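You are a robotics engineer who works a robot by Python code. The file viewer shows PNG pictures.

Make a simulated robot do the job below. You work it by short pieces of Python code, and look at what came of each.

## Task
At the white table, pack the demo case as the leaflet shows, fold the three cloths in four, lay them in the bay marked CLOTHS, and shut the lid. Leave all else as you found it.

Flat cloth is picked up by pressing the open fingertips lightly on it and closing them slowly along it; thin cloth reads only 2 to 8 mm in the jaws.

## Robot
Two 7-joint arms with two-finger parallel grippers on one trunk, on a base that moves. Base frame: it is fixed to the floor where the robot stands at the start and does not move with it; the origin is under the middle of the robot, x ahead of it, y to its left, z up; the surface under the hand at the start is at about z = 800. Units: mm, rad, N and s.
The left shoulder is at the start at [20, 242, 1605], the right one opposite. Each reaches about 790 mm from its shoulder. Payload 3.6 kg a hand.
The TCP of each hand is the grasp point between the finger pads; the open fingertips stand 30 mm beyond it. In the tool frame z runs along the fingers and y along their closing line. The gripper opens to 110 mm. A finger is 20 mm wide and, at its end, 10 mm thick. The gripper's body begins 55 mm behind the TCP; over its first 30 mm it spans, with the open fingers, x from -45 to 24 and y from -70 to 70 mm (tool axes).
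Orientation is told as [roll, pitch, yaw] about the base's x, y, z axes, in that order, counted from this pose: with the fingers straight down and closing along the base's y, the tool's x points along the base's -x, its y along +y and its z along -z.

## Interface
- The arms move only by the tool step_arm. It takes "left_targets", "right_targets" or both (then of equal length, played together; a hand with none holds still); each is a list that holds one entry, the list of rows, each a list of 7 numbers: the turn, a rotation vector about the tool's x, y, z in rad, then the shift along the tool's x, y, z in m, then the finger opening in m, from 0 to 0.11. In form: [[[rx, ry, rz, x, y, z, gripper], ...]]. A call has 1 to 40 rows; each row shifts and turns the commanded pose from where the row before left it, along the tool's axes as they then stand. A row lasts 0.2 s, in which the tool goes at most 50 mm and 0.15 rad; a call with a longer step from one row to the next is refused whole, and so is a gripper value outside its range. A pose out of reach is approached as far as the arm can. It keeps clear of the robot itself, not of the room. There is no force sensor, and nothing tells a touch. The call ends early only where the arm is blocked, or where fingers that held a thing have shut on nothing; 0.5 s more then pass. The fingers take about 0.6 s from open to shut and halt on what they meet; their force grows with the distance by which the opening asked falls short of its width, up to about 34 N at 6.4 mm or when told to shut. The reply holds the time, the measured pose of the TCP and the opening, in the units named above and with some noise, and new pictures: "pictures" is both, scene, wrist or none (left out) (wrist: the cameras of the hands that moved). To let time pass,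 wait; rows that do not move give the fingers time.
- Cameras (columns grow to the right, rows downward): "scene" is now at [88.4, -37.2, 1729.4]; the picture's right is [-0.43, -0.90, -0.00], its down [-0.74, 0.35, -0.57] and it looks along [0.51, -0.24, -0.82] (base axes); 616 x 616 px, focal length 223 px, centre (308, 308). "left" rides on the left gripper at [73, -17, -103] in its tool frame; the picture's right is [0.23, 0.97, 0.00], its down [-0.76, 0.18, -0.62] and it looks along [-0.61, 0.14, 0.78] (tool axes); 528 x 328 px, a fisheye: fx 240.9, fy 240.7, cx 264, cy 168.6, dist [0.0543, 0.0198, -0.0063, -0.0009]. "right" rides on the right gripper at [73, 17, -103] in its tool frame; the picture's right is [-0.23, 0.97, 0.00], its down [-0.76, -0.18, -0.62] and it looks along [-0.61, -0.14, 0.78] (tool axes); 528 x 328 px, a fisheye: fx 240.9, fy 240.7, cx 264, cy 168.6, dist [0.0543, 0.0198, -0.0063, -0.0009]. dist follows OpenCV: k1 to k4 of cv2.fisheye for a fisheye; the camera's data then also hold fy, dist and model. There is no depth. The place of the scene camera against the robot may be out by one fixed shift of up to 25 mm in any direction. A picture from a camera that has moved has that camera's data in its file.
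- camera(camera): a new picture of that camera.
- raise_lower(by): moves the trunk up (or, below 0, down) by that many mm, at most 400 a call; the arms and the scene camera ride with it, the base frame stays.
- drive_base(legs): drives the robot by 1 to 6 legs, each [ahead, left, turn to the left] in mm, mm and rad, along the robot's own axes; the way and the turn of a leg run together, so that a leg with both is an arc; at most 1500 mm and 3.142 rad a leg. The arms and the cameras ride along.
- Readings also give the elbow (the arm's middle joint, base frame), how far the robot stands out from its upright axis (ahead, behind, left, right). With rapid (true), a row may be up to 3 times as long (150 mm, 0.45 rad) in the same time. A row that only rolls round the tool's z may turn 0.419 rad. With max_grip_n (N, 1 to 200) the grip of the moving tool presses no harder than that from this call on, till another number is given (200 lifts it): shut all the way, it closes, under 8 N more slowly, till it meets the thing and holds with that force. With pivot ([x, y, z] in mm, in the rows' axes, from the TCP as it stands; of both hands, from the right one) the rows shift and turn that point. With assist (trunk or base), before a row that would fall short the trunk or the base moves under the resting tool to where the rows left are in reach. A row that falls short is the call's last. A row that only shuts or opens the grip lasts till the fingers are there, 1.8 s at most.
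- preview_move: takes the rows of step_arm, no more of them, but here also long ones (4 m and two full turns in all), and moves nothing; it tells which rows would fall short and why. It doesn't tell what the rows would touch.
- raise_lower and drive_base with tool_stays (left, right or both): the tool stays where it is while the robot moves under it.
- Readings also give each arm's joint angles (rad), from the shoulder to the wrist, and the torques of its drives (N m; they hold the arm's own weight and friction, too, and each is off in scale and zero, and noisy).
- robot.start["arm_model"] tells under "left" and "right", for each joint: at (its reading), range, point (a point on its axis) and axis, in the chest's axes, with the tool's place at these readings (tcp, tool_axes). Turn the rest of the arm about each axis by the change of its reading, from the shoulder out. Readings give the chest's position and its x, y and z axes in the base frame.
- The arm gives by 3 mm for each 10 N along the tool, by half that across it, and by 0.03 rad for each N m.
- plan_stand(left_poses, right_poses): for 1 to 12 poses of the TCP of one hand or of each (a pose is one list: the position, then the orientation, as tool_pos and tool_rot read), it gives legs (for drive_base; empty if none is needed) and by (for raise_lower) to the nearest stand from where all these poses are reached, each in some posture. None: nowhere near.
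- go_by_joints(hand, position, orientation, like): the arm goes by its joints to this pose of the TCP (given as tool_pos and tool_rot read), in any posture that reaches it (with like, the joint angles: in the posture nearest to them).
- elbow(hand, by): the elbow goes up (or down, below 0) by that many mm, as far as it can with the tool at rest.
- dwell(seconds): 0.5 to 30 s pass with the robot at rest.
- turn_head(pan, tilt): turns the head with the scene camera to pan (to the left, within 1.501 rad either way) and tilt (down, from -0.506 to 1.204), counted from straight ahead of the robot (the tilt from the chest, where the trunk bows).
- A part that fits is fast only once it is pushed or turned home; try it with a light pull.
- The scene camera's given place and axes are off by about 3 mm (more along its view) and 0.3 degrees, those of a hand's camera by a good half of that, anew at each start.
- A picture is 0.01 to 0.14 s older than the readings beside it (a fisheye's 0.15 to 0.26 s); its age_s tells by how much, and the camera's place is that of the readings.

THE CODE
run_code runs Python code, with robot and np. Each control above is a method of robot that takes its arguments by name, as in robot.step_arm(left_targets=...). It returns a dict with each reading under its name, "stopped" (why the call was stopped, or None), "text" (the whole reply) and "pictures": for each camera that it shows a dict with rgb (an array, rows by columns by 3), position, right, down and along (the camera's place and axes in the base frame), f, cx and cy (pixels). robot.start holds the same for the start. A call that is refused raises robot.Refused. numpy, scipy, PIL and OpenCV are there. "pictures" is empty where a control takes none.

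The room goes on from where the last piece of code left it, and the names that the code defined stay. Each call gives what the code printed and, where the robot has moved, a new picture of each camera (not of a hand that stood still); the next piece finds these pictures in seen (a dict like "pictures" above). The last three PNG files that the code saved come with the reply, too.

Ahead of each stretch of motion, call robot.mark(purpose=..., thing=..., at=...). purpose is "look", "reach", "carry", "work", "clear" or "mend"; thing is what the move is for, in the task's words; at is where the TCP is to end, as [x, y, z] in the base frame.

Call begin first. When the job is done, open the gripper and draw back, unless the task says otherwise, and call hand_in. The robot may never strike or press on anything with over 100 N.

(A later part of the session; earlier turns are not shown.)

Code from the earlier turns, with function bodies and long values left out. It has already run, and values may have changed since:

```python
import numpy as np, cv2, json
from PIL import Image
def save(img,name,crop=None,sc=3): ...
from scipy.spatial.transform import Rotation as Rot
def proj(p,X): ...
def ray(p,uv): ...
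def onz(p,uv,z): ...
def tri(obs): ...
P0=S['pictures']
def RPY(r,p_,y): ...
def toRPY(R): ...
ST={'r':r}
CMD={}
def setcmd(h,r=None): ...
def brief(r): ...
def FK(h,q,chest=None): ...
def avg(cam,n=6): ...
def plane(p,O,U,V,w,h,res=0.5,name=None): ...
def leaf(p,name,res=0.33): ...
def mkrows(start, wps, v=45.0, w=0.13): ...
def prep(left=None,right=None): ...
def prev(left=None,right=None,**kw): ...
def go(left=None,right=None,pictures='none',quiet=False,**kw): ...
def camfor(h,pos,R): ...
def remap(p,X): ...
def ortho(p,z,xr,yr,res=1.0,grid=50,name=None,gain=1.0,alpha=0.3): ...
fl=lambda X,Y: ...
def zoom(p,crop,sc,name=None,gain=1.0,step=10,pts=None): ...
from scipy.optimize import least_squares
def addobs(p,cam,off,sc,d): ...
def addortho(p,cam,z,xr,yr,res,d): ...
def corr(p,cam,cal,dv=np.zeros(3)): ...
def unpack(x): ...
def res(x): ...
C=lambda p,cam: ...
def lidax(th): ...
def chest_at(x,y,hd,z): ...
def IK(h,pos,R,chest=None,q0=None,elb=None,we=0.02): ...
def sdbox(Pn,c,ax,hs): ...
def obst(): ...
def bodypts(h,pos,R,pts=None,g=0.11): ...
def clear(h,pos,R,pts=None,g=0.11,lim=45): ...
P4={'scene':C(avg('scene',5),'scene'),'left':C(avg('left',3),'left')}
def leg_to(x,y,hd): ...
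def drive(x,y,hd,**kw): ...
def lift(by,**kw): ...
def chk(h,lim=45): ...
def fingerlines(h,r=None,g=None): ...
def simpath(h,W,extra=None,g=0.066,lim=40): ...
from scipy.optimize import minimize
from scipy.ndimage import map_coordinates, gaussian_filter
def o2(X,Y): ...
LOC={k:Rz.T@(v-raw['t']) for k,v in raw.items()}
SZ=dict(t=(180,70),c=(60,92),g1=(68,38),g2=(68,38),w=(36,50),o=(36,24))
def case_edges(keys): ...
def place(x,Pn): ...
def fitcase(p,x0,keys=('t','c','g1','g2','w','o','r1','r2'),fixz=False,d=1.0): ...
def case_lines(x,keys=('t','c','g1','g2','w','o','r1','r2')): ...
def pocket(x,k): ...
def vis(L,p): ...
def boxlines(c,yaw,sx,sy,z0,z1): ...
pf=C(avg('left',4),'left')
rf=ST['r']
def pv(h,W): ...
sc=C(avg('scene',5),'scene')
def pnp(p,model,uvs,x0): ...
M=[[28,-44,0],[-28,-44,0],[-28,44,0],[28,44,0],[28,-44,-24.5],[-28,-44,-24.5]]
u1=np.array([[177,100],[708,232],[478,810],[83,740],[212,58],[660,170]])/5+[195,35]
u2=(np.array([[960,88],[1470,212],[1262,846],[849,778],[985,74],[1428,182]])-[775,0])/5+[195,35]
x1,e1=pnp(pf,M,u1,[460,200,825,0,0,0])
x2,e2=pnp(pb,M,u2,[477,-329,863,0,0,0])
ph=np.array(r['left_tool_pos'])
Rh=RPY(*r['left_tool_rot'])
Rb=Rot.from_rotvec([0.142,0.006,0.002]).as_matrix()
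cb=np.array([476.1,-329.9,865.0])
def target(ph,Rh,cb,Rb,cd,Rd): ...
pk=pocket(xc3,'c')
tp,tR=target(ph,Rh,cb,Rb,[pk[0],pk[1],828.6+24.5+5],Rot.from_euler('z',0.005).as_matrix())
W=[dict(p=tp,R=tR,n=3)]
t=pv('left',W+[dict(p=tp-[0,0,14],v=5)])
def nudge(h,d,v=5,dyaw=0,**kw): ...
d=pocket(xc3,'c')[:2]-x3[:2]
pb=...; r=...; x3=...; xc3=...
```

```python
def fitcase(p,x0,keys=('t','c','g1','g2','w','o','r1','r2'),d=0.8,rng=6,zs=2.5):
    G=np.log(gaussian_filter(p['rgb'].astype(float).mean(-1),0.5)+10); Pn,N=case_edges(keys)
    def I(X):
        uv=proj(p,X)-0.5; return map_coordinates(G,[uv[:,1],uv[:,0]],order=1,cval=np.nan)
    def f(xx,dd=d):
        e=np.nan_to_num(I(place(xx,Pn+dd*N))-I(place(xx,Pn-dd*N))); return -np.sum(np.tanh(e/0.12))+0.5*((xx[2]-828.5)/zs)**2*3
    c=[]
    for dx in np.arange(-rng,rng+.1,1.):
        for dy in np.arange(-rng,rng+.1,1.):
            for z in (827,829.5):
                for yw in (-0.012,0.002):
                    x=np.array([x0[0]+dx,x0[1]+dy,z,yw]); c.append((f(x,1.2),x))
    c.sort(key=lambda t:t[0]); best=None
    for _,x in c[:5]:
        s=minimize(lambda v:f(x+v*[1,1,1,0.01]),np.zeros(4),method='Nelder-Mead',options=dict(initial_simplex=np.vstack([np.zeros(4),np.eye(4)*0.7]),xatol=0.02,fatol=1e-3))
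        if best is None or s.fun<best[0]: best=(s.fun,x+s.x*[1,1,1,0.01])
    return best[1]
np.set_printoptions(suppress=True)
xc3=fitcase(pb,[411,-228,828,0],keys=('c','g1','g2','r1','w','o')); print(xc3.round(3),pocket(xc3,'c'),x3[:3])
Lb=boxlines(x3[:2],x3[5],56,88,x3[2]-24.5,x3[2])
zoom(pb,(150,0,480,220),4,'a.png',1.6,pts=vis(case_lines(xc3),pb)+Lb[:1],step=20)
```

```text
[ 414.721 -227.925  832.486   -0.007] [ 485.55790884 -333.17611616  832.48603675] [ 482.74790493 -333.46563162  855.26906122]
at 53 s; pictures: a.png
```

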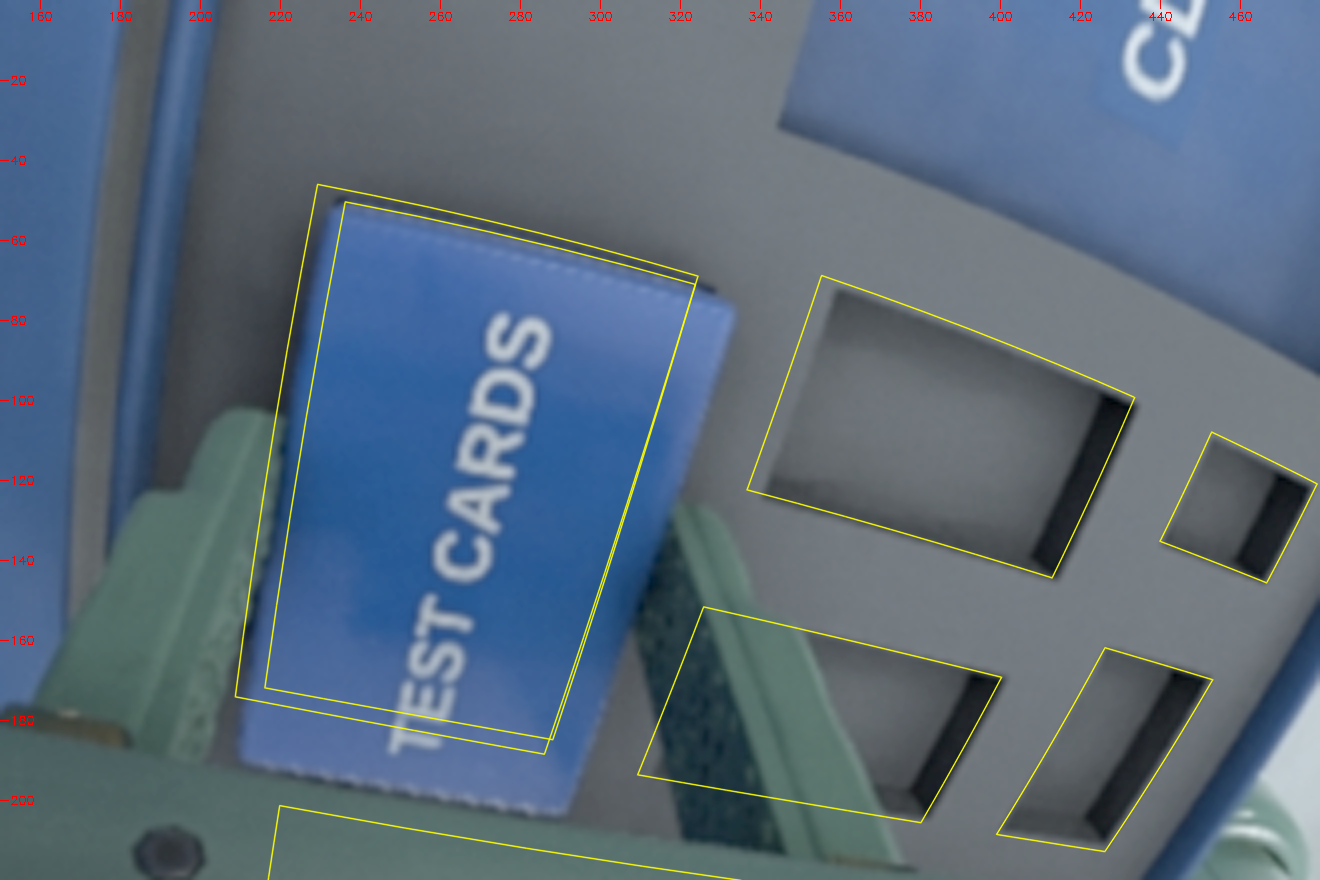

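```python
uv=np.array([[337,197],[716,290],[838,291],[1137,404],[1056,580],[764,495],[1215,436],[1318,488],[1268,586],[1162,544],[1108,853]])/4+[150,0]
def corner(k,sx,sy): return [*(LOC[k]+np.array(SZ[k])/2*[sx,sy]),0]
Mm=[corner('c',1,-1),corner('c',-1,-1),corner('g2',1,-1),corner('g2',-1,-1),corner('g2',-1,1),corner('g2',1,1),corner('o',1,-1),corner('o',-1,-1),corner('o',-1,1),corner('o',1,1),corner('w',-1,1)]
xx,e=pnp(pb,Mm,uv,[411,-228,828,0,0,0]); print(xx.round(3),e)
pk=xx[:3]+Rot.from_rotvec(xx[3:]).as_matrix()@np.r_[LOC['c'],0]; print(pk,x3[:3])
print(onz(pb,uv[0],828.5),onz(pb,uv[1],828.5))
```

```text
[ 410.752 -226.805  831.727    0.004   -0.01    -0.004] 0.920246317172527
[ 481.83514482 -331.88993617  832.02480667] [ 482.74790493 -333.46563162  855.26906122]
[ 512.28878868 -377.74203551  828.5       ] [ 450.4829007  -377.36273264  828.5       ]
at 53 s; pictures: none, as the robot has not moved
```

```python
sc2=C(avg('scene',8),'scene')
a=zoom(sc,(170,270,330,480),4,None,1.5); b=zoom(sc2,(170,270,330,480),4,None,1.5)
Image.fromarray(np.hstack([a,b,np.clip(128+3*(b.astype(int)-a),0,255).astype(np.uint8)])).save('a.png')
print(ST['r']['text'])
print(fitcase(sc,[406,-223,828,0],keys=('g1','g2','r1','r2','w','o'),d=1.5),fitcase(sc2,[406,-223,828,0],keys=('g1','g2','r1','r2','w','o'),d=1.5))
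```

```text
time_s: 53.0
left_tool_pos: [482.9, -330.5, 872.0]
left_tool_rot: [-0.009, 0.145, 1.567]
left_opening: 57.7
left_joint angles: [0.009, -0.073, 0.375, 1.354, 0.435, -1.436, 2.82]
left_joint torques: [8.01, 1.69, -0.45, 7.58, 0.08, 0.18, -0.04]
left_elbow: [307.2, -93.0, 1158.0]
right_tool_pos: [-198.5, -521.1, 1068.2]
right_tool_rot: [0.005, 0.003, -1.234]
right_opening: 109.9
right_joint angles: [0.276, 1.328, -0.862, 2.028, 1.47, -1.393, 1.096]
right_joint torques: [6.54, 13.45, 4.52, 1.45, -0.04, -0.06, -0.01]
right_elbow: [-411.1, -366.9, 1381.8]
left joints allow a turn about the tool's z of: [6.283, 0.0]
trunk travel left (down, up): [-583.0, 180.0]
robot x, y, heading: [70.7, -123.9, -1.227]
stands out: [420.0, 310.0, 380.0, 610.0]
chest position: [75.2, -126.6, 1469.7]
chest axes: [[0.3361, -0.9418, -0.0095], [0.9418, 0.3361, 0.0002], [0.003, -0.009, 1.0]]
head pan, tilt: [0.099, 0.901]
[ 404.27684046 -223.12287655  829.72342634   -0.00503304] [ 404.21245425 -223.13357491  829.5265679    -0.00390578]
at 53 s; pictures: a.png
```

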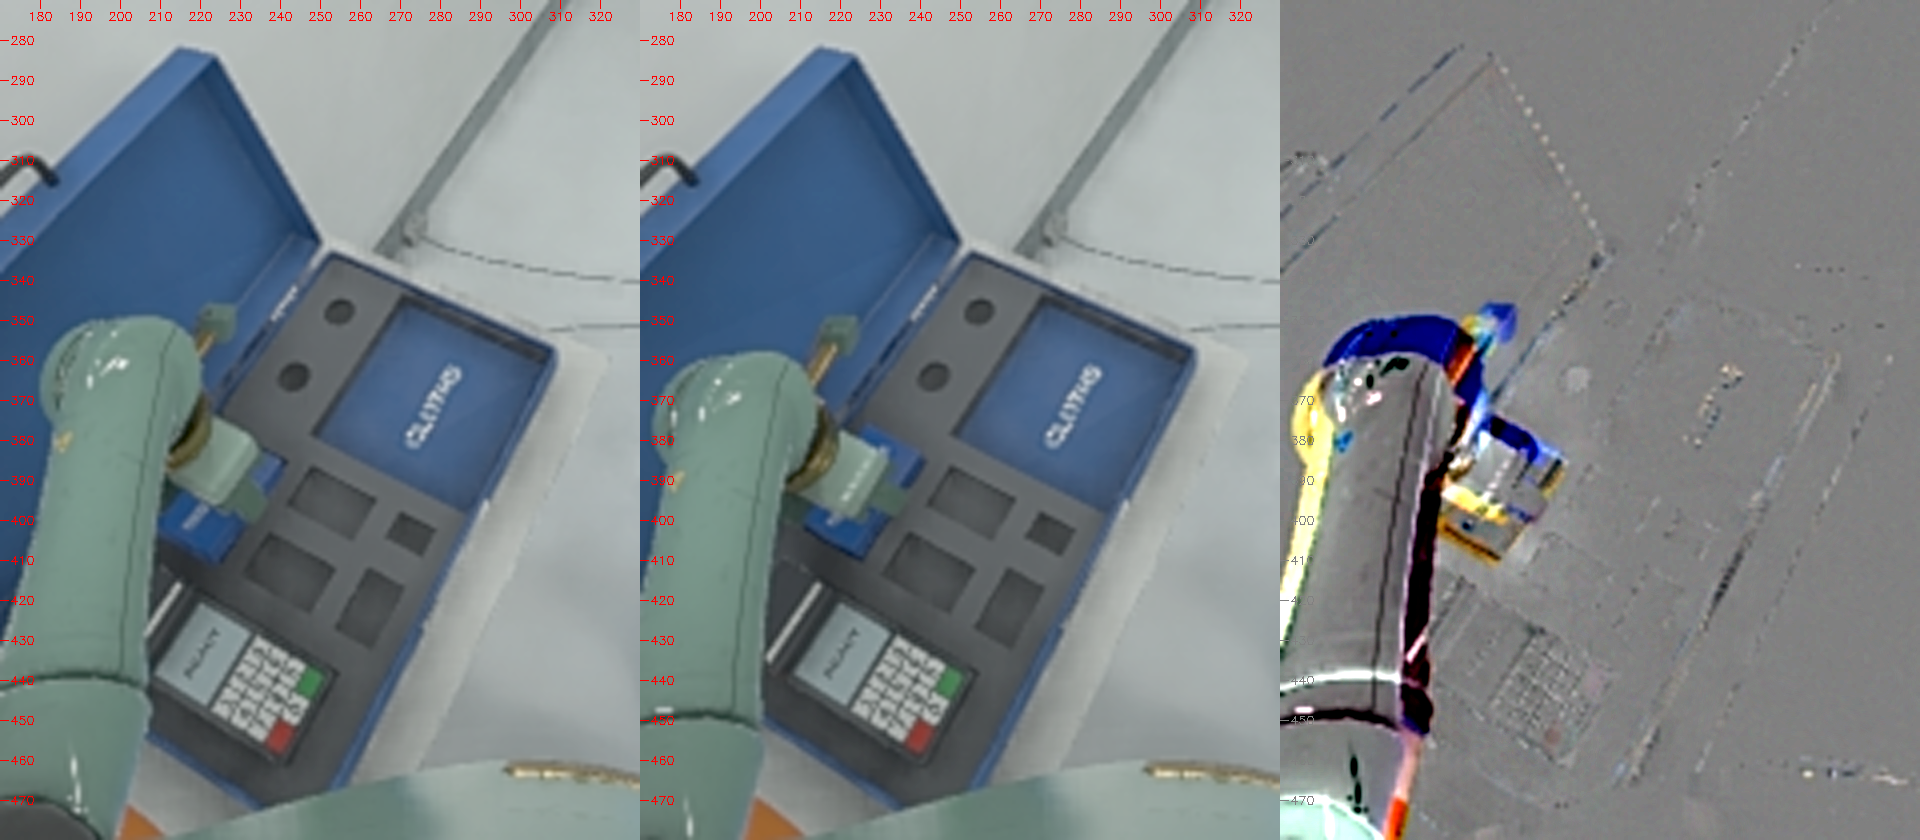

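```python
r=nudge('left',[-0.5,1.0,-7],v=3)
pb2=C(avg('left',6),'left'); xc3=fitcase(pb2,[411,-227,828,0],keys=('g1','g2','r1','w','o'),zs=5); print(xc3.round(3),pocket(xc3,'c'))
x3,e3=pnp(pb2,M,u2,[481,-332,858,0,0,0]); print(x3.round(3))
a=zoom(pb,(190,30,440,215),3,None,1.6); b=zoom(pb2,(190,30,440,215),3,None,1.6,pts=vis(case_lines(xc3,('g2','o','g1')),pb2)); Image.fromarray(np.hstack([a,b])).save('a.png')
```

```text
left [ 483.1 -329.6  865. ] [-0.011  0.145  1.565] err [-1.5 -0.   0.2] [-0.001 -0.002 -0.001] op 57.7 q [ 0.02 -0.09  0.4   1.32  0.41 -1.4   2.78] el [ 305.  -98. 1159.]
[ 408.666 -226.21   826.915    0.001] [ 480.32489028 -330.90283943  826.91527906]
[ 482.918 -332.59   847.904   -0.006    0.016    0.   ]
at 54 s; pictures: scene, left, a.png
```

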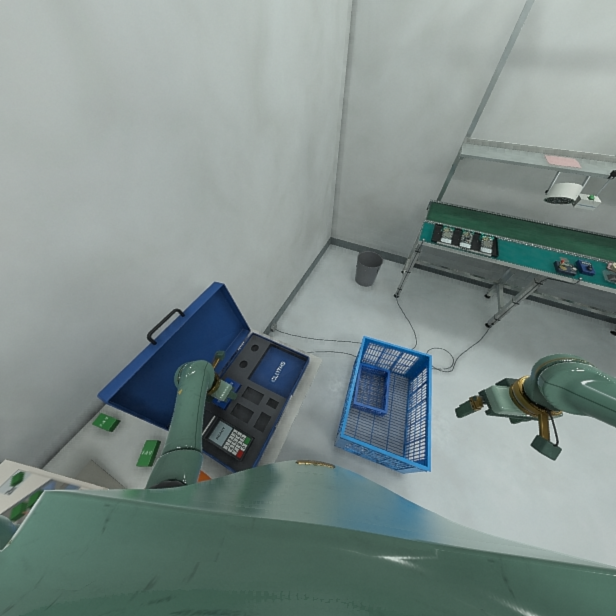

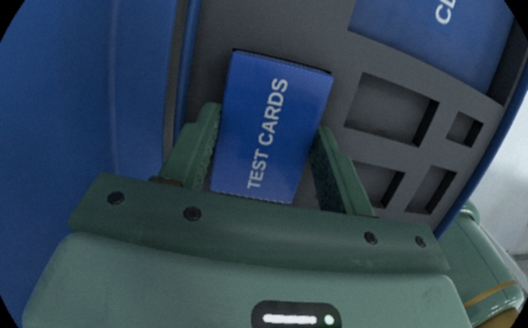

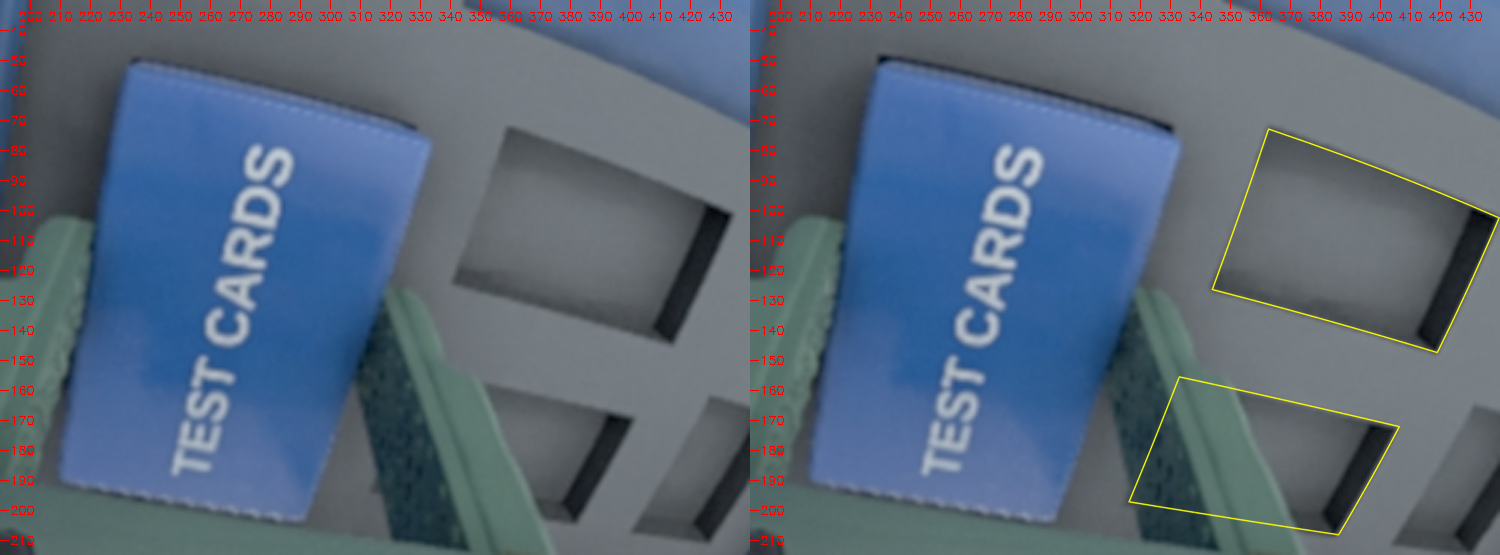

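```python
r=nudge('left',[-0.8,0.5,-4.5],v=3)
robot.mark(purpose="clear",thing="blue box of test cards",at=[480,-325,925])
r=go(left=[dict(g=0.070,n=1),dict(n=1)])
pb3=C(avg('left',6),'left')
a=zoom(pb2,(190,30,440,215),3,None,1.6); b=zoom(pb3,(190,30,440,215),3,None,1.6); Image.fromarray(np.hstack([a,b])).save('a.png')
p_=C(P4['scene'],'scene') if False else P4['scene']
ims=[ortho(p,820,(540,640),(-140,-20),0.25,grid=20,gain=1.3) for p in (P4['scene'],C(P0['left'],'left'),sc2)]
Image.fromarray(np.hstack(ims)).save('b.png')
```

```text
left [ 482.8 -329.5  863.2] [-0.012  0.148  1.566] err [-1.  -0.4  2.9] [-0.004 -0.003 -0.   ] op 57.7 q [ 0.02 -0.08  0.4   1.31  0.4  -1.39  2.78] el [ 306.  -98. 1159.]
left [ 482.9 -329.4  862.9] [-0.009  0.14   1.565] err [-0.9 -0.3  2.6] [ 0.004 -0.    -0.001] op 69.5 q [ 0.03 -0.08  0.4   1.3   0.4  -1.4   2.78] el [ 307.  -99. 1159.]
at 55 s; pictures: scene, left, a.png, b.png
```

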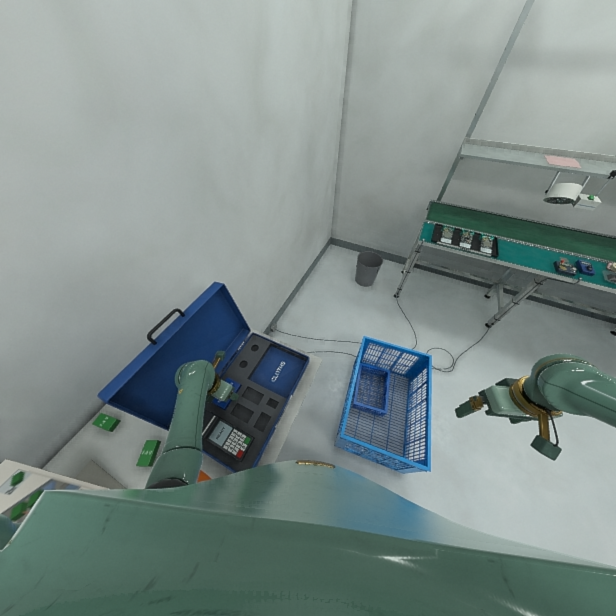

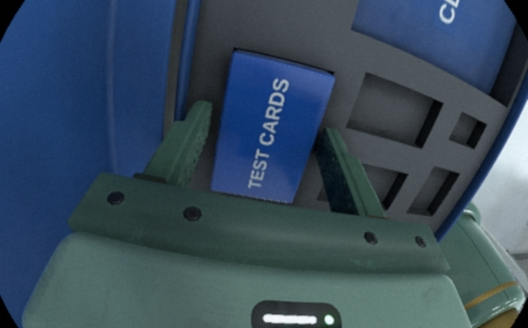

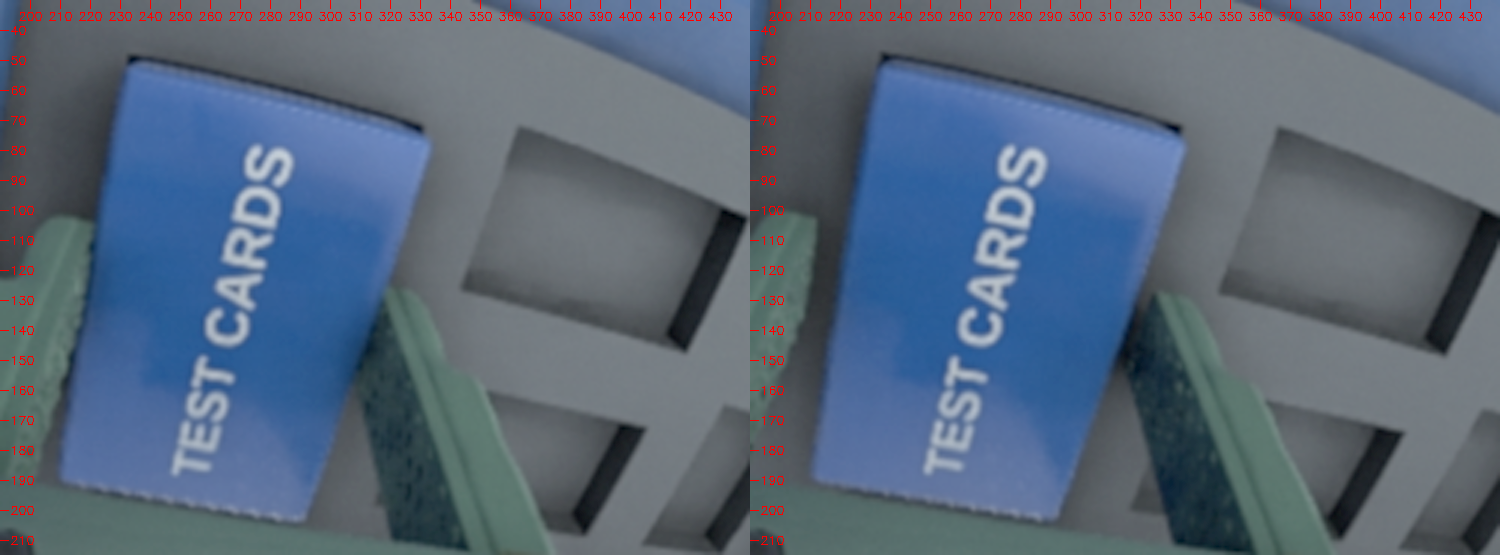

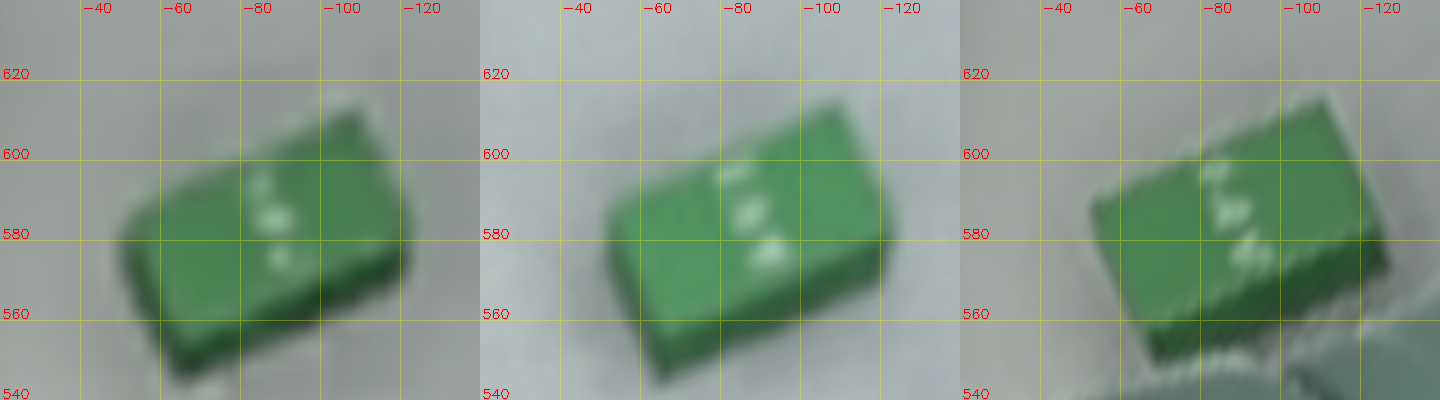

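```python
def Ryp(yaw,pitch=0,roll=0): return RPY(roll,pitch,yaw)
Rb1=Ryp(-1.135,-0.17)
W=[dict(p=[478,-328,900],v=25),dict(p=[460,-280,935],R=Ryp(1.1),g=0.065),dict(p=[460,-130,940],R=Ryp(0.0)),dict(p=[520,-60,935],R=Ryp(-0.8,-0.1)),dict(p=[578,-72,900],R=Rb1)]
t=pv('left',W+[dict(p=[581,-79,842])]); print(t)
simpath('left',W+[dict(p=[581,-79,842])],g=0.065,lim=35)
```

```text
(27, 'every row is in reach')
[ 481. -329.  880.] 0.0 [ 0.  -0.1  0.4  1.4  0.4 -1.5  2.8] [ 297.  -96. 1159.] [(2, 'body', 'lid'), (11, 'fing', 'case'), (15, 'fing', 'lid')]
[ 478. -328.  900.] 0.0 [-0.  -0.1  0.4  1.5  0.4 -1.6  2.8] [ 286.  -95. 1159.] [(9, 'body', 'lid'), (21, 'fing', 'lid'), (31, 'fing', 'case')]
[ 474. -316.  909.] 0.0 [-0.  -0.1  0.4  1.6  0.5 -1.6  2.8] [ 284.  -86. 1159.] [(10, 'body', 'lid'), (26, 'fing', 'lid')]
[ 469. -304.  918.] 0.0 [-0.1 -0.1  0.4  1.6  0.5 -1.7  2.7] [ 282.  -77. 1159.] [(12, 'body', 'lid'), (32, 'fing', 'lid')]
[ 464. -292.  926.] 0.0 [-0.1 -0.1  0.4  1.7  0.5 -1.8  2.6] [ 279.  -67. 1158.] [(16, 'body', 'lid')]
[ 460. -280.  935.] 0.0 [-0.1 -0.1  0.3  1.7  0.5 -1.9  2.6] [ 277.  -58. 1159.] [(21, 'body', 'lid')]
[ 460. -263.  936.] 0.0 [-0.2 -0.1  0.3  1.8  0.6 -1.9  2.5] [ 281.  -38. 1159.] [(21, 'body', 'lid')]
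[ 460. -247.  936.] 0.0 [-0.2 -0.   0.3  1.8  0.6 -1.9  2.4] [ 286.  -18. 1161.] [(21, 'body', 'lid')]
[ 460. -230.  937.] 0.0 [-0.3 -0.   0.3  1.8  0.7 -1.9  2.3] [ 292.    3. 1165.] [(24, 'body', 'lid')]
[ 460. -213.  937.] 0.0 [-0.4  0.   0.3  1.9  0.7 -1.8  2.2] [ 299.   23. 1169.] [(27, 'body', 'lid')]
[ 460. -197.  938.] 0.0 [-0.4  0.1  0.2  1.9  0.7 -1.8  2.1] [ 306.   44. 1176.] [(31, 'body', 'lid')]
[ 460. -180.  938.] 0.0 [-0.5  0.1  0.2  1.9  0.8 -1.8  2. ] [ 314.   64. 1184.] []
[ 460. -163.  939.] 0.0 [-0.5  0.2  0.2  1.9  0.8 -1.7  1.9] [ 323.   83. 1194.] []
[ 460. -147.  939.] 0.0 [-0.6  0.2  0.2  2.   0.8 -1.7  1.8] [ 331.  101. 1205.] []
[ 460. -130.  940.] 0.0 [-0.7  0.3  0.2  2.   0.8 -1.6  1.6] [ 340.  119. 1217.] []
[ 469. -120.  939.] 0.0 [-0.7  0.3  0.2  2.   0.8 -1.6  1.5] [ 352.  129. 1227.] []
[ 477. -110.  939.] 0.0 [-0.7  0.4  0.2  2.   0.8 -1.5  1.4] [ 364.  138. 1237.] []
[ 486. -100.  938.] 0.0 [-0.8  0.4  0.2  2.   0.8 -1.4  1.3] [ 376.  147. 1248.] []
[494. -90. 937.] 0.0 [-0.8  0.5  0.2  1.9  0.8 -1.3  1.2] [ 388.  155. 1259.] []
[503. -80. 936.] 0.0 [-0.8  0.5  0.2  1.9  0.8 -1.3  1. ] [ 399.  161. 1271.] []
[511. -70. 936.] 0.0 [-0.9  0.6  0.2  1.9  0.9 -1.2  0.9] [ 410.  167. 1283.] []
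[520. -60. 935.] 0.0 [-0.9  0.6  0.2  1.9  0.9 -1.1  0.8] [ 422.  171. 1295.] []
[539. -64. 923.] 0.0 [-0.9  0.7  0.2  1.8  0.9 -1.   0.6] [ 439.  162. 1295.] []
[559. -68. 912.] 0.0 [-0.8  0.7  0.1  1.7  0.9 -0.9  0.5] [ 456.  151. 1295.] [(34, 'body', 'leaf')]
[578. -72. 900.] 0.0 [-0.8  0.8  0.1  1.6  1.  -0.8  0.3] [ 472.  138. 1294.] [(23, 'body', 'leaf')]
[580. -76. 871.] 0.0 [-0.7  0.7 -0.   1.5  1.  -0.7  0.2] [ 467.  121. 1272.] [(22, 'body', 'leaf'), (30, 'body', 'lid')]
[581. -79. 842.] 0.0 [-0.6  0.7 -0.1  1.3  1.  -0.7  0.1] [ 461.  102. 1252.] [(11, 'fing', 'table'), (21, 'body', 'leaf'), (23, 'body', 'lid')]
at 55 s; pictures: scene
```

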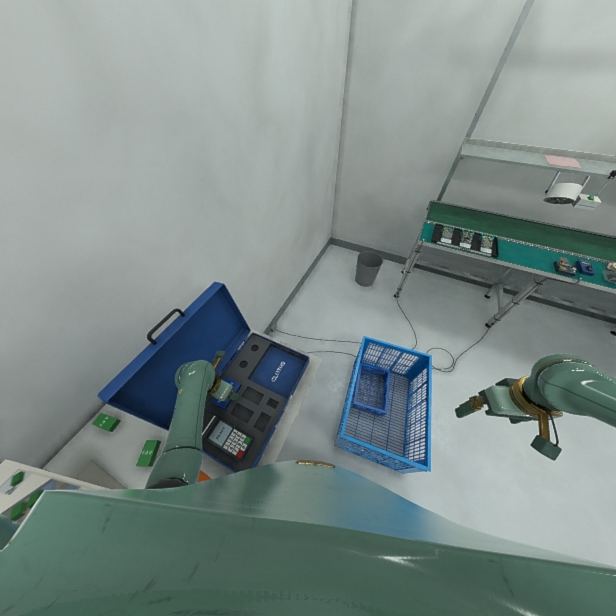

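```python
robot.mark(purpose="reach",thing="green battery (near)",at=[581,-80,842])
W[-1]=dict(p=[576,-74,890],R=Rb1,v=30)
r=go(left=W); chk('left')
pe=C(avg('left',5),'left')
ortho(pe,820,(530,640),(-150,-20),0.13,grid=10,name='a.png',gain=1.3)
sc=C(avg('scene',5),'scene'); zoom(sc,(170,340,330,480),8,'b.png',1.5); print(pe['position'])
```

```text
left [575.  -74.8 890.3] [ 0.002 -0.171 -1.14 ] err [-1.  -0.8  0.3] [-0.    -0.002 -0.005] op 66.7 q [-0.74  0.85 -0.07  1.57  0.94 -0.7   0.37] el [ 489.  128. 1299.]
clear [(26, 'body', 'leaf'), (36, 'body', 'lid')]
[521.23802785  -0.99198779 979.61978783]
at 61 s; pictures: scene, left, a.png, b.png
```

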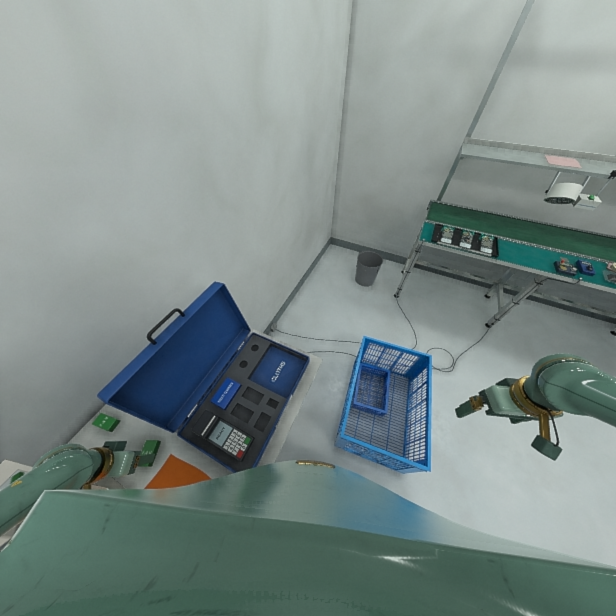

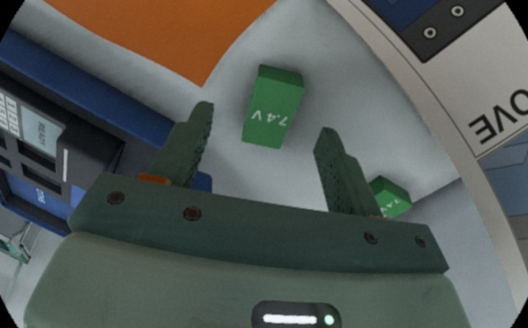

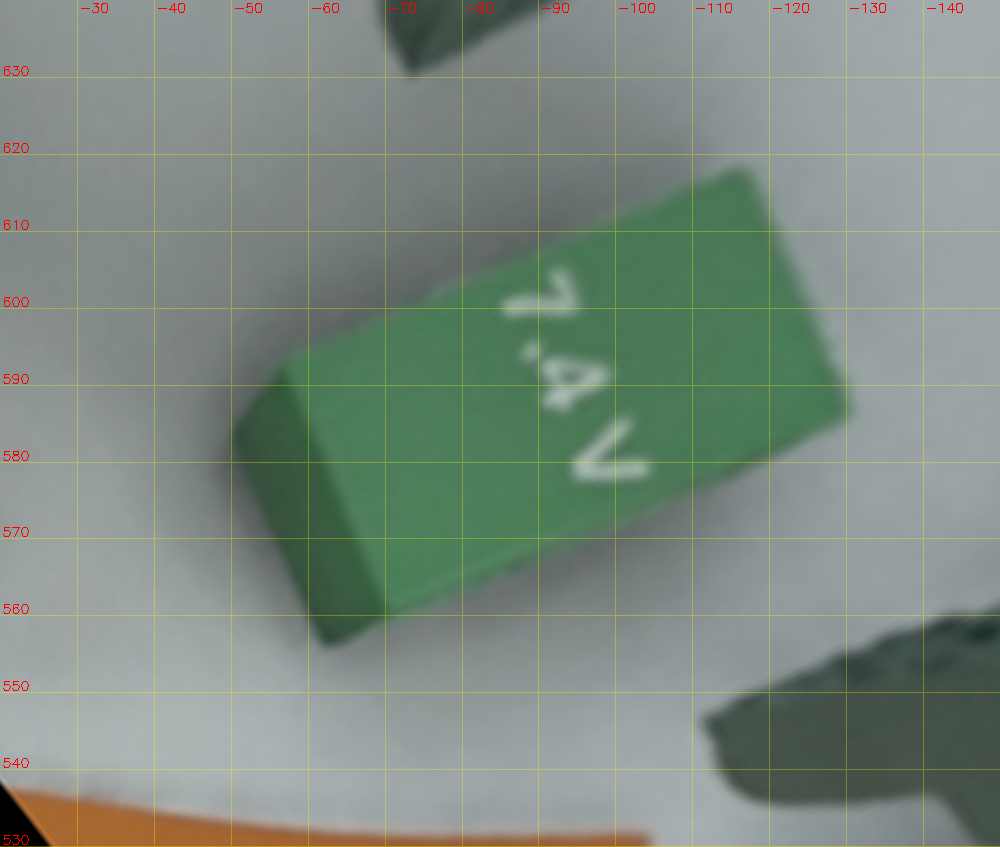

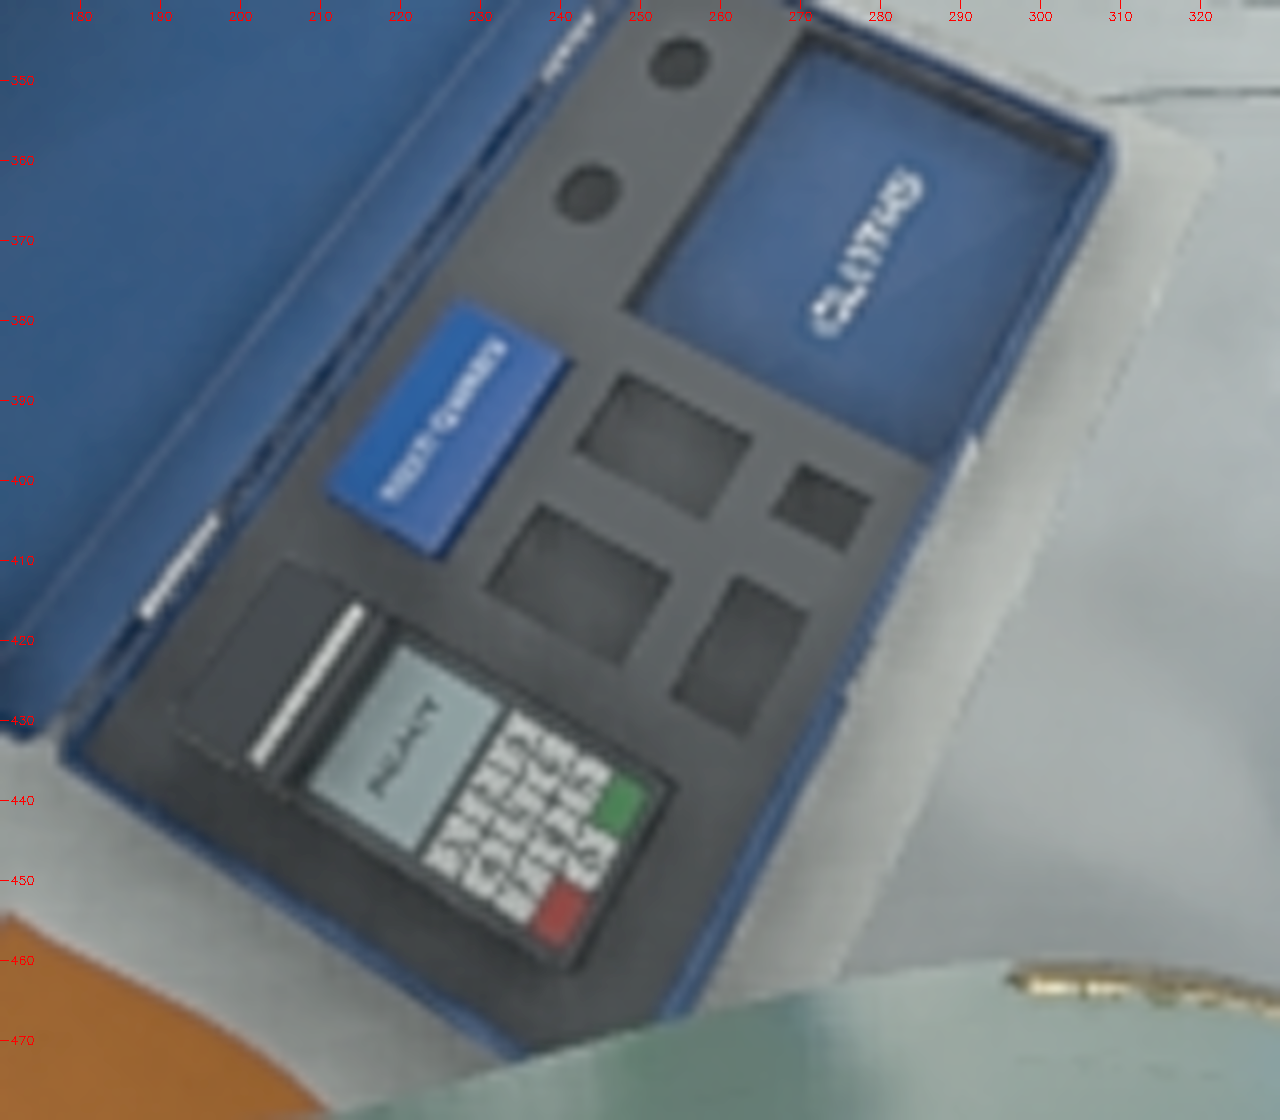

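```python
Rb1=Ryp(-1.160,-0.17)
print(clear('left',[584.5,-84.1,843],Rb1,None,0.06))
r=go(left=[dict(p=[583,-81,862],R=Rb1,g=0.058,v=20),dict(p=[584.5,-84.1,843],v=12)])
r=go(left=[dict(g=0.0,n=1),dict(n=1)],max_grip_n=16)
pf=C(avg('left',4),'left'); rf=ST['r']
ortho(pf,824,(540,630),(-140,-30),0.11,grid=10,name='a.png',gain=1.3); print(pf['position'])
```

```text
[(12, 'fing', 'table'), (19, 'body', 'lid'), (27, 'body', 'leaf')]
left [583.  -84.7 843.4] [ 0.003 -0.171 -1.162] err [-1.5 -0.6  0.4] [ 0.    -0.003 -0.001] op 58.0 q [-0.53  0.79 -0.22  1.32  1.   -0.62  0.19] el [ 484.   95. 1263.]
left [582.8 -84.4 843.2] [ 0.001 -0.171 -1.161] err [-1.7 -0.3  0.2] [-0.001 -0.001 -0.001] op 35.6 q [-0.53  0.79 -0.22  1.32  1.   -0.61  0.18] el [ 484.   95. 1263.]
[530.43396846  -9.29062374 932.21993474]
at 64 s; pictures: scene, left, a.png
```

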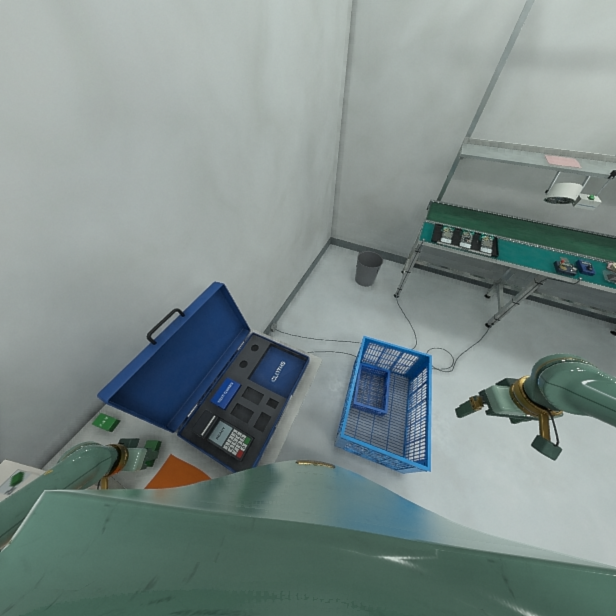

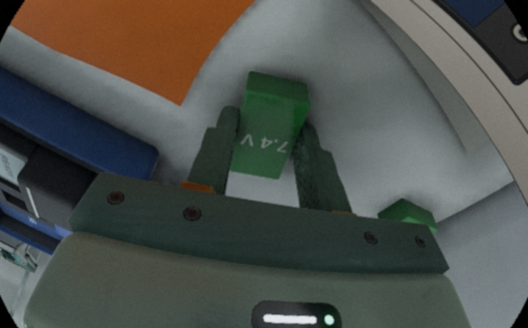

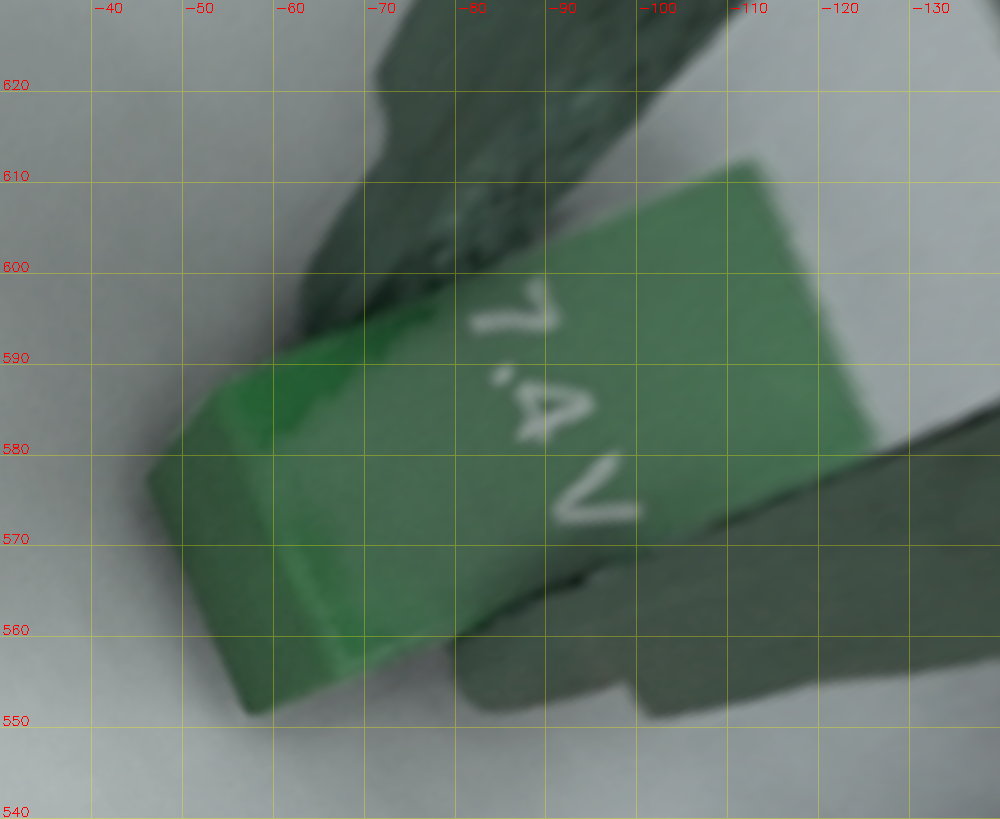

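```python
def toolpose(h,r=None):
    r=r or ST['r']; return np.array(r[h+'_tool_pos'],float),RPY(*r[h+'_tool_rot'])
def inhand(h,c,yaw,r=None):
    p_,R_=toolpose(h,r); return R_.T@(np.array(c)-p_),R_.T@Rot.from_euler('z',yaw).as_matrix()
def tool_for(IH,c,yaw):
    R_=Rot.from_euler('z',yaw).as_matrix()@IH[1].T; return np.array(c)-R_@IH[0],R_
def objpose(h,IH):
    p_,R_=toolpose(h); Ro=R_@IH[1]; return p_+R_@IH[0],Rot.from_matrix(Ro).as_euler('xyz')
_ce=case_edges
def case_edges(keys):
    Pn,N=_ce([k for k in keys if k!='b'])
    if 'b' in keys:
        c=LOC['b']; a=[c+[-t,0] for t in np.arange(3,150,2.)]; b=[c+[0,-t] for t in np.arange(3,150,2.)]
        Pn=np.vstack([Pn,a,b]); N=np.vstack([N,[[0,1]]*len(a),[[1,0]]*len(b)])
    return Pn,N
def survey(h,IH,k,dims,keys,x0=[407,-224,828,0],name='a.png'):
    p=C(avg(h,6),h); xc=fitcase(p,x0,keys=keys); c,e=objpose(h,IH); pk=pocket(xc,k)
    print('case',xc.round(3),'pocket',pk.round(1),'obj',c.round(1),e.round(3),'d',(pk-c)[:2].round(1),'dyaw',round(xc[3]-e[2],3),'bottom above foam',round(c[2]-dims[2]-xc[2],1))
    L=vis(case_lines(xc),p)+(boxlines(c[:2],e[2],dims[0],dims[1],c[2]-dims[2],c[2])[:2])
    zoom(p,(60,0,468,215),4,name,1.6,pts=L,step=20); return xc,pk-c,p
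IH=inhand('left',[583.3,-88.9,825.5],-1.162,rf); BD=(64,34,23)
robot.mark(purpose="carry",thing="green battery (near)",at=[390,-301,858])
pk=pocket([407,-224,829,-0.005],'g1'); tp,tR=tool_for(IH,pk+[0,0,23+12],-0.005); print(tp,toRPY(tR))
W=[dict(p=[578,-76,885],v=25),dict(p=[490,-70,925],R=Ryp(-0.7,-0.17)),dict(p=[410,-180,925],R=Ryp(-0.2,-0.17)),dict(p=[tp[0],tp[1]+5,915],R=tR),dict(p=tp,v=20)]
t=pv('left',W+[dict(p=tp-[0,0,24])]); print(t)
if 'every row' in t[1]:
    r=go(left=W); chk('left'); xc,d,p=survey('left',IH,'g1',BD,('g1','g2','w','o','r1'))
```

```text
[ 390.22660082 -299.42015561  881.7       ] [ 0.001 -0.171 -0.004]
(16, 'every row is in reach')
left [ 388.3 -299.1  882. ] [ 0.    -0.173 -0.004] err [-1.9  0.3  0.3] [-0.001 -0.002 -0.   ] op 35.4 q [-0.2  -0.   -0.11  1.57  0.27 -1.58  1.84] el [ 293.  -31. 1158.]
clear [(13, 'fing', 'case')]
case [ 407.322 -225.425  832.29    -0.008] pocket [ 394.6 -302.2  832.3] obj [ 392.7 -300.5  864.3] [-0.001 -0.002 -0.005] d [ 2.  -1.7] dyaw -0.003 bottom above foam 9.0
at 67 s; pictures: scene, left, a.png
```

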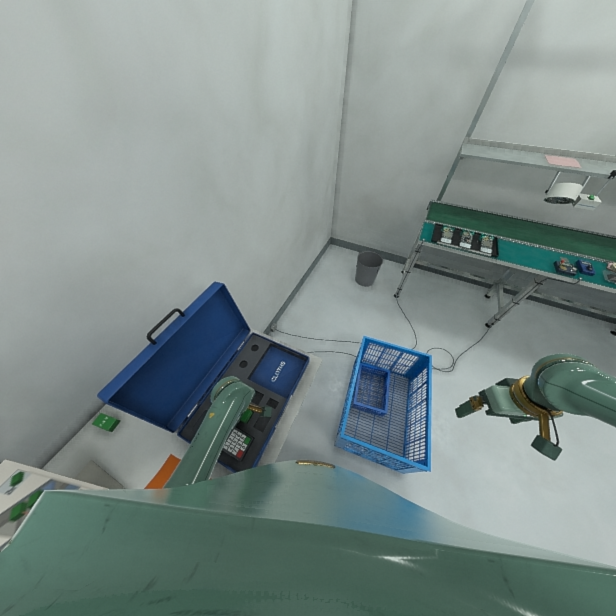

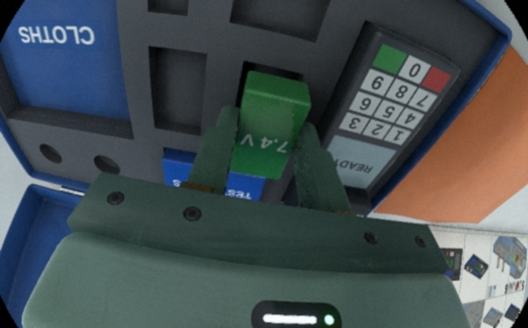

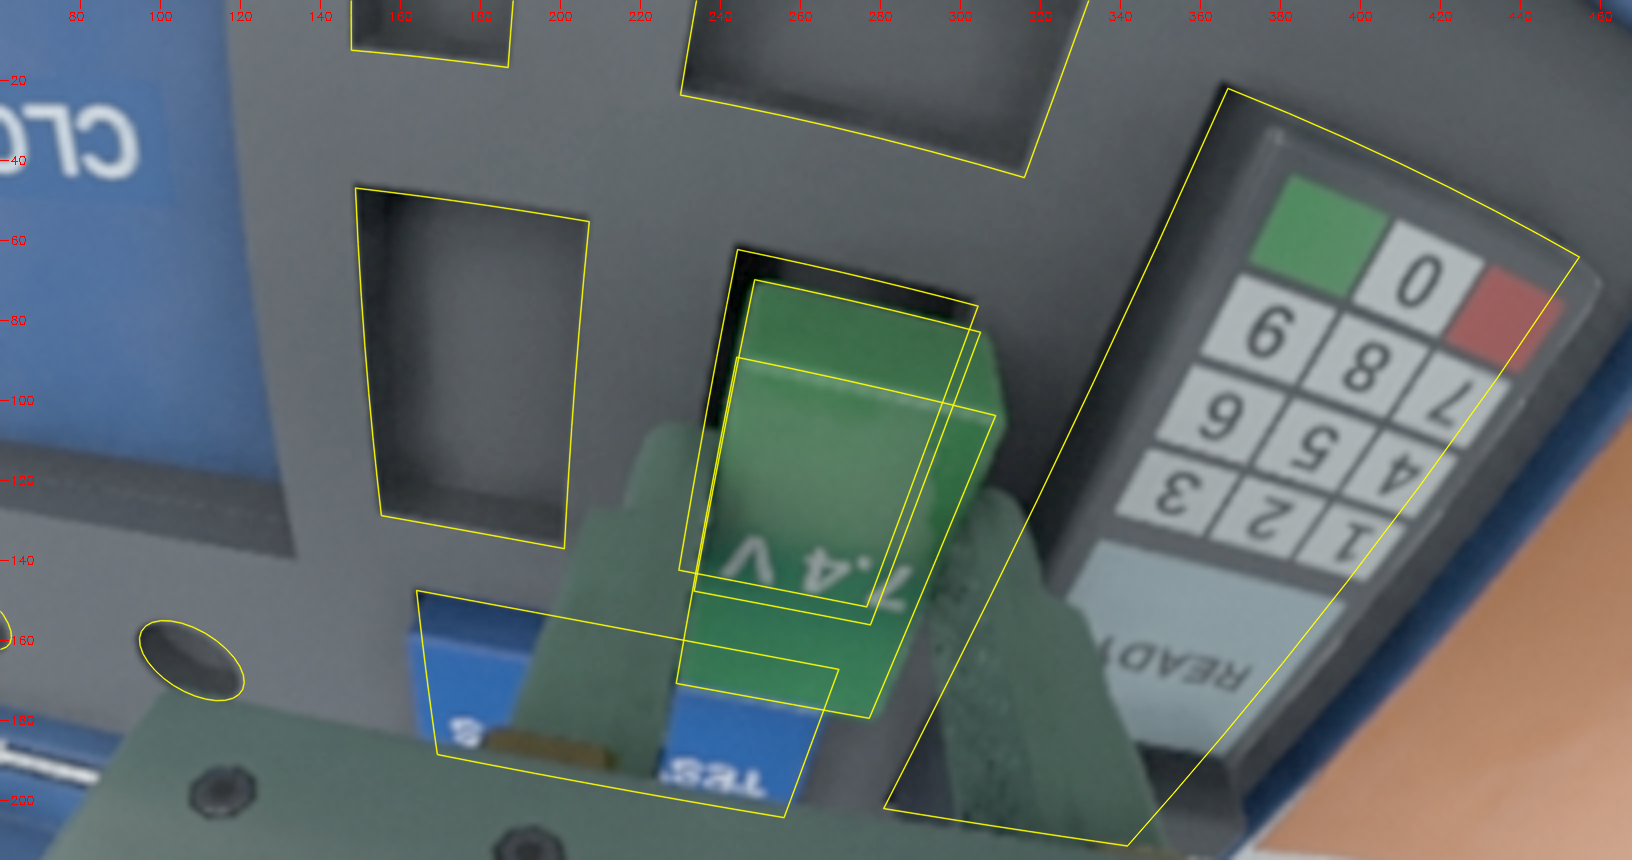

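```python
r=nudge('left',[2.0,-2.0,-6],dyaw=-0.002)
xc,d,p=survey('left',IH,'g1',BD,('g1','g2','w','o','r1'),xc)
if np.abs(d[:2]).max()<1.5:
    c,e=objpose('left',IH); dz=c[2]-23-xc[2]
    r=nudge('left',[d[0]*0.7,d[1]*0.7,-dz-8],v=4)
    xc,d,p=survey('left',IH,'g1',BD,('g2','w','o','r1'),xc)
```

```text
left [ 390.7 -301.5  876.1] [ 0.    -0.173 -0.004] err [-1.5 -0.1  0.4] [-0.001 -0.002  0.002] op 35.4 q [-0.18  0.   -0.11  1.53  0.26 -1.55  1.84] el [ 296.  -35. 1158.]
case [ 406.739 -225.874  831.404   -0.011] pocket [ 393.9 -302.6  831.4] obj [ 395.1 -302.9  858.4] [-0.001 -0.002 -0.005] d [-1.2  0.3] dyaw -0.005 bottom above foam 4.0
left [ 390.  -301.8  863.6] [ 0.    -0.173 -0.004] err [-1.4 -0.6 -0.1] [-0.001 -0.002  0.002] op 35.4 q [-0.17  0.01 -0.12  1.48  0.25 -1.5   1.84] el [ 300.  -38. 1157.]
case [ 407.398 -225.902  829.071   -0.006] pocket [ 394.9 -302.7  829.1] obj [ 394.4 -303.2  845.9] [-0.001 -0.002 -0.005] d [0.5 0.5] dyaw -0.001 bottom above foam -6.2
at 69 s; pictures: scene, left, a.png
```

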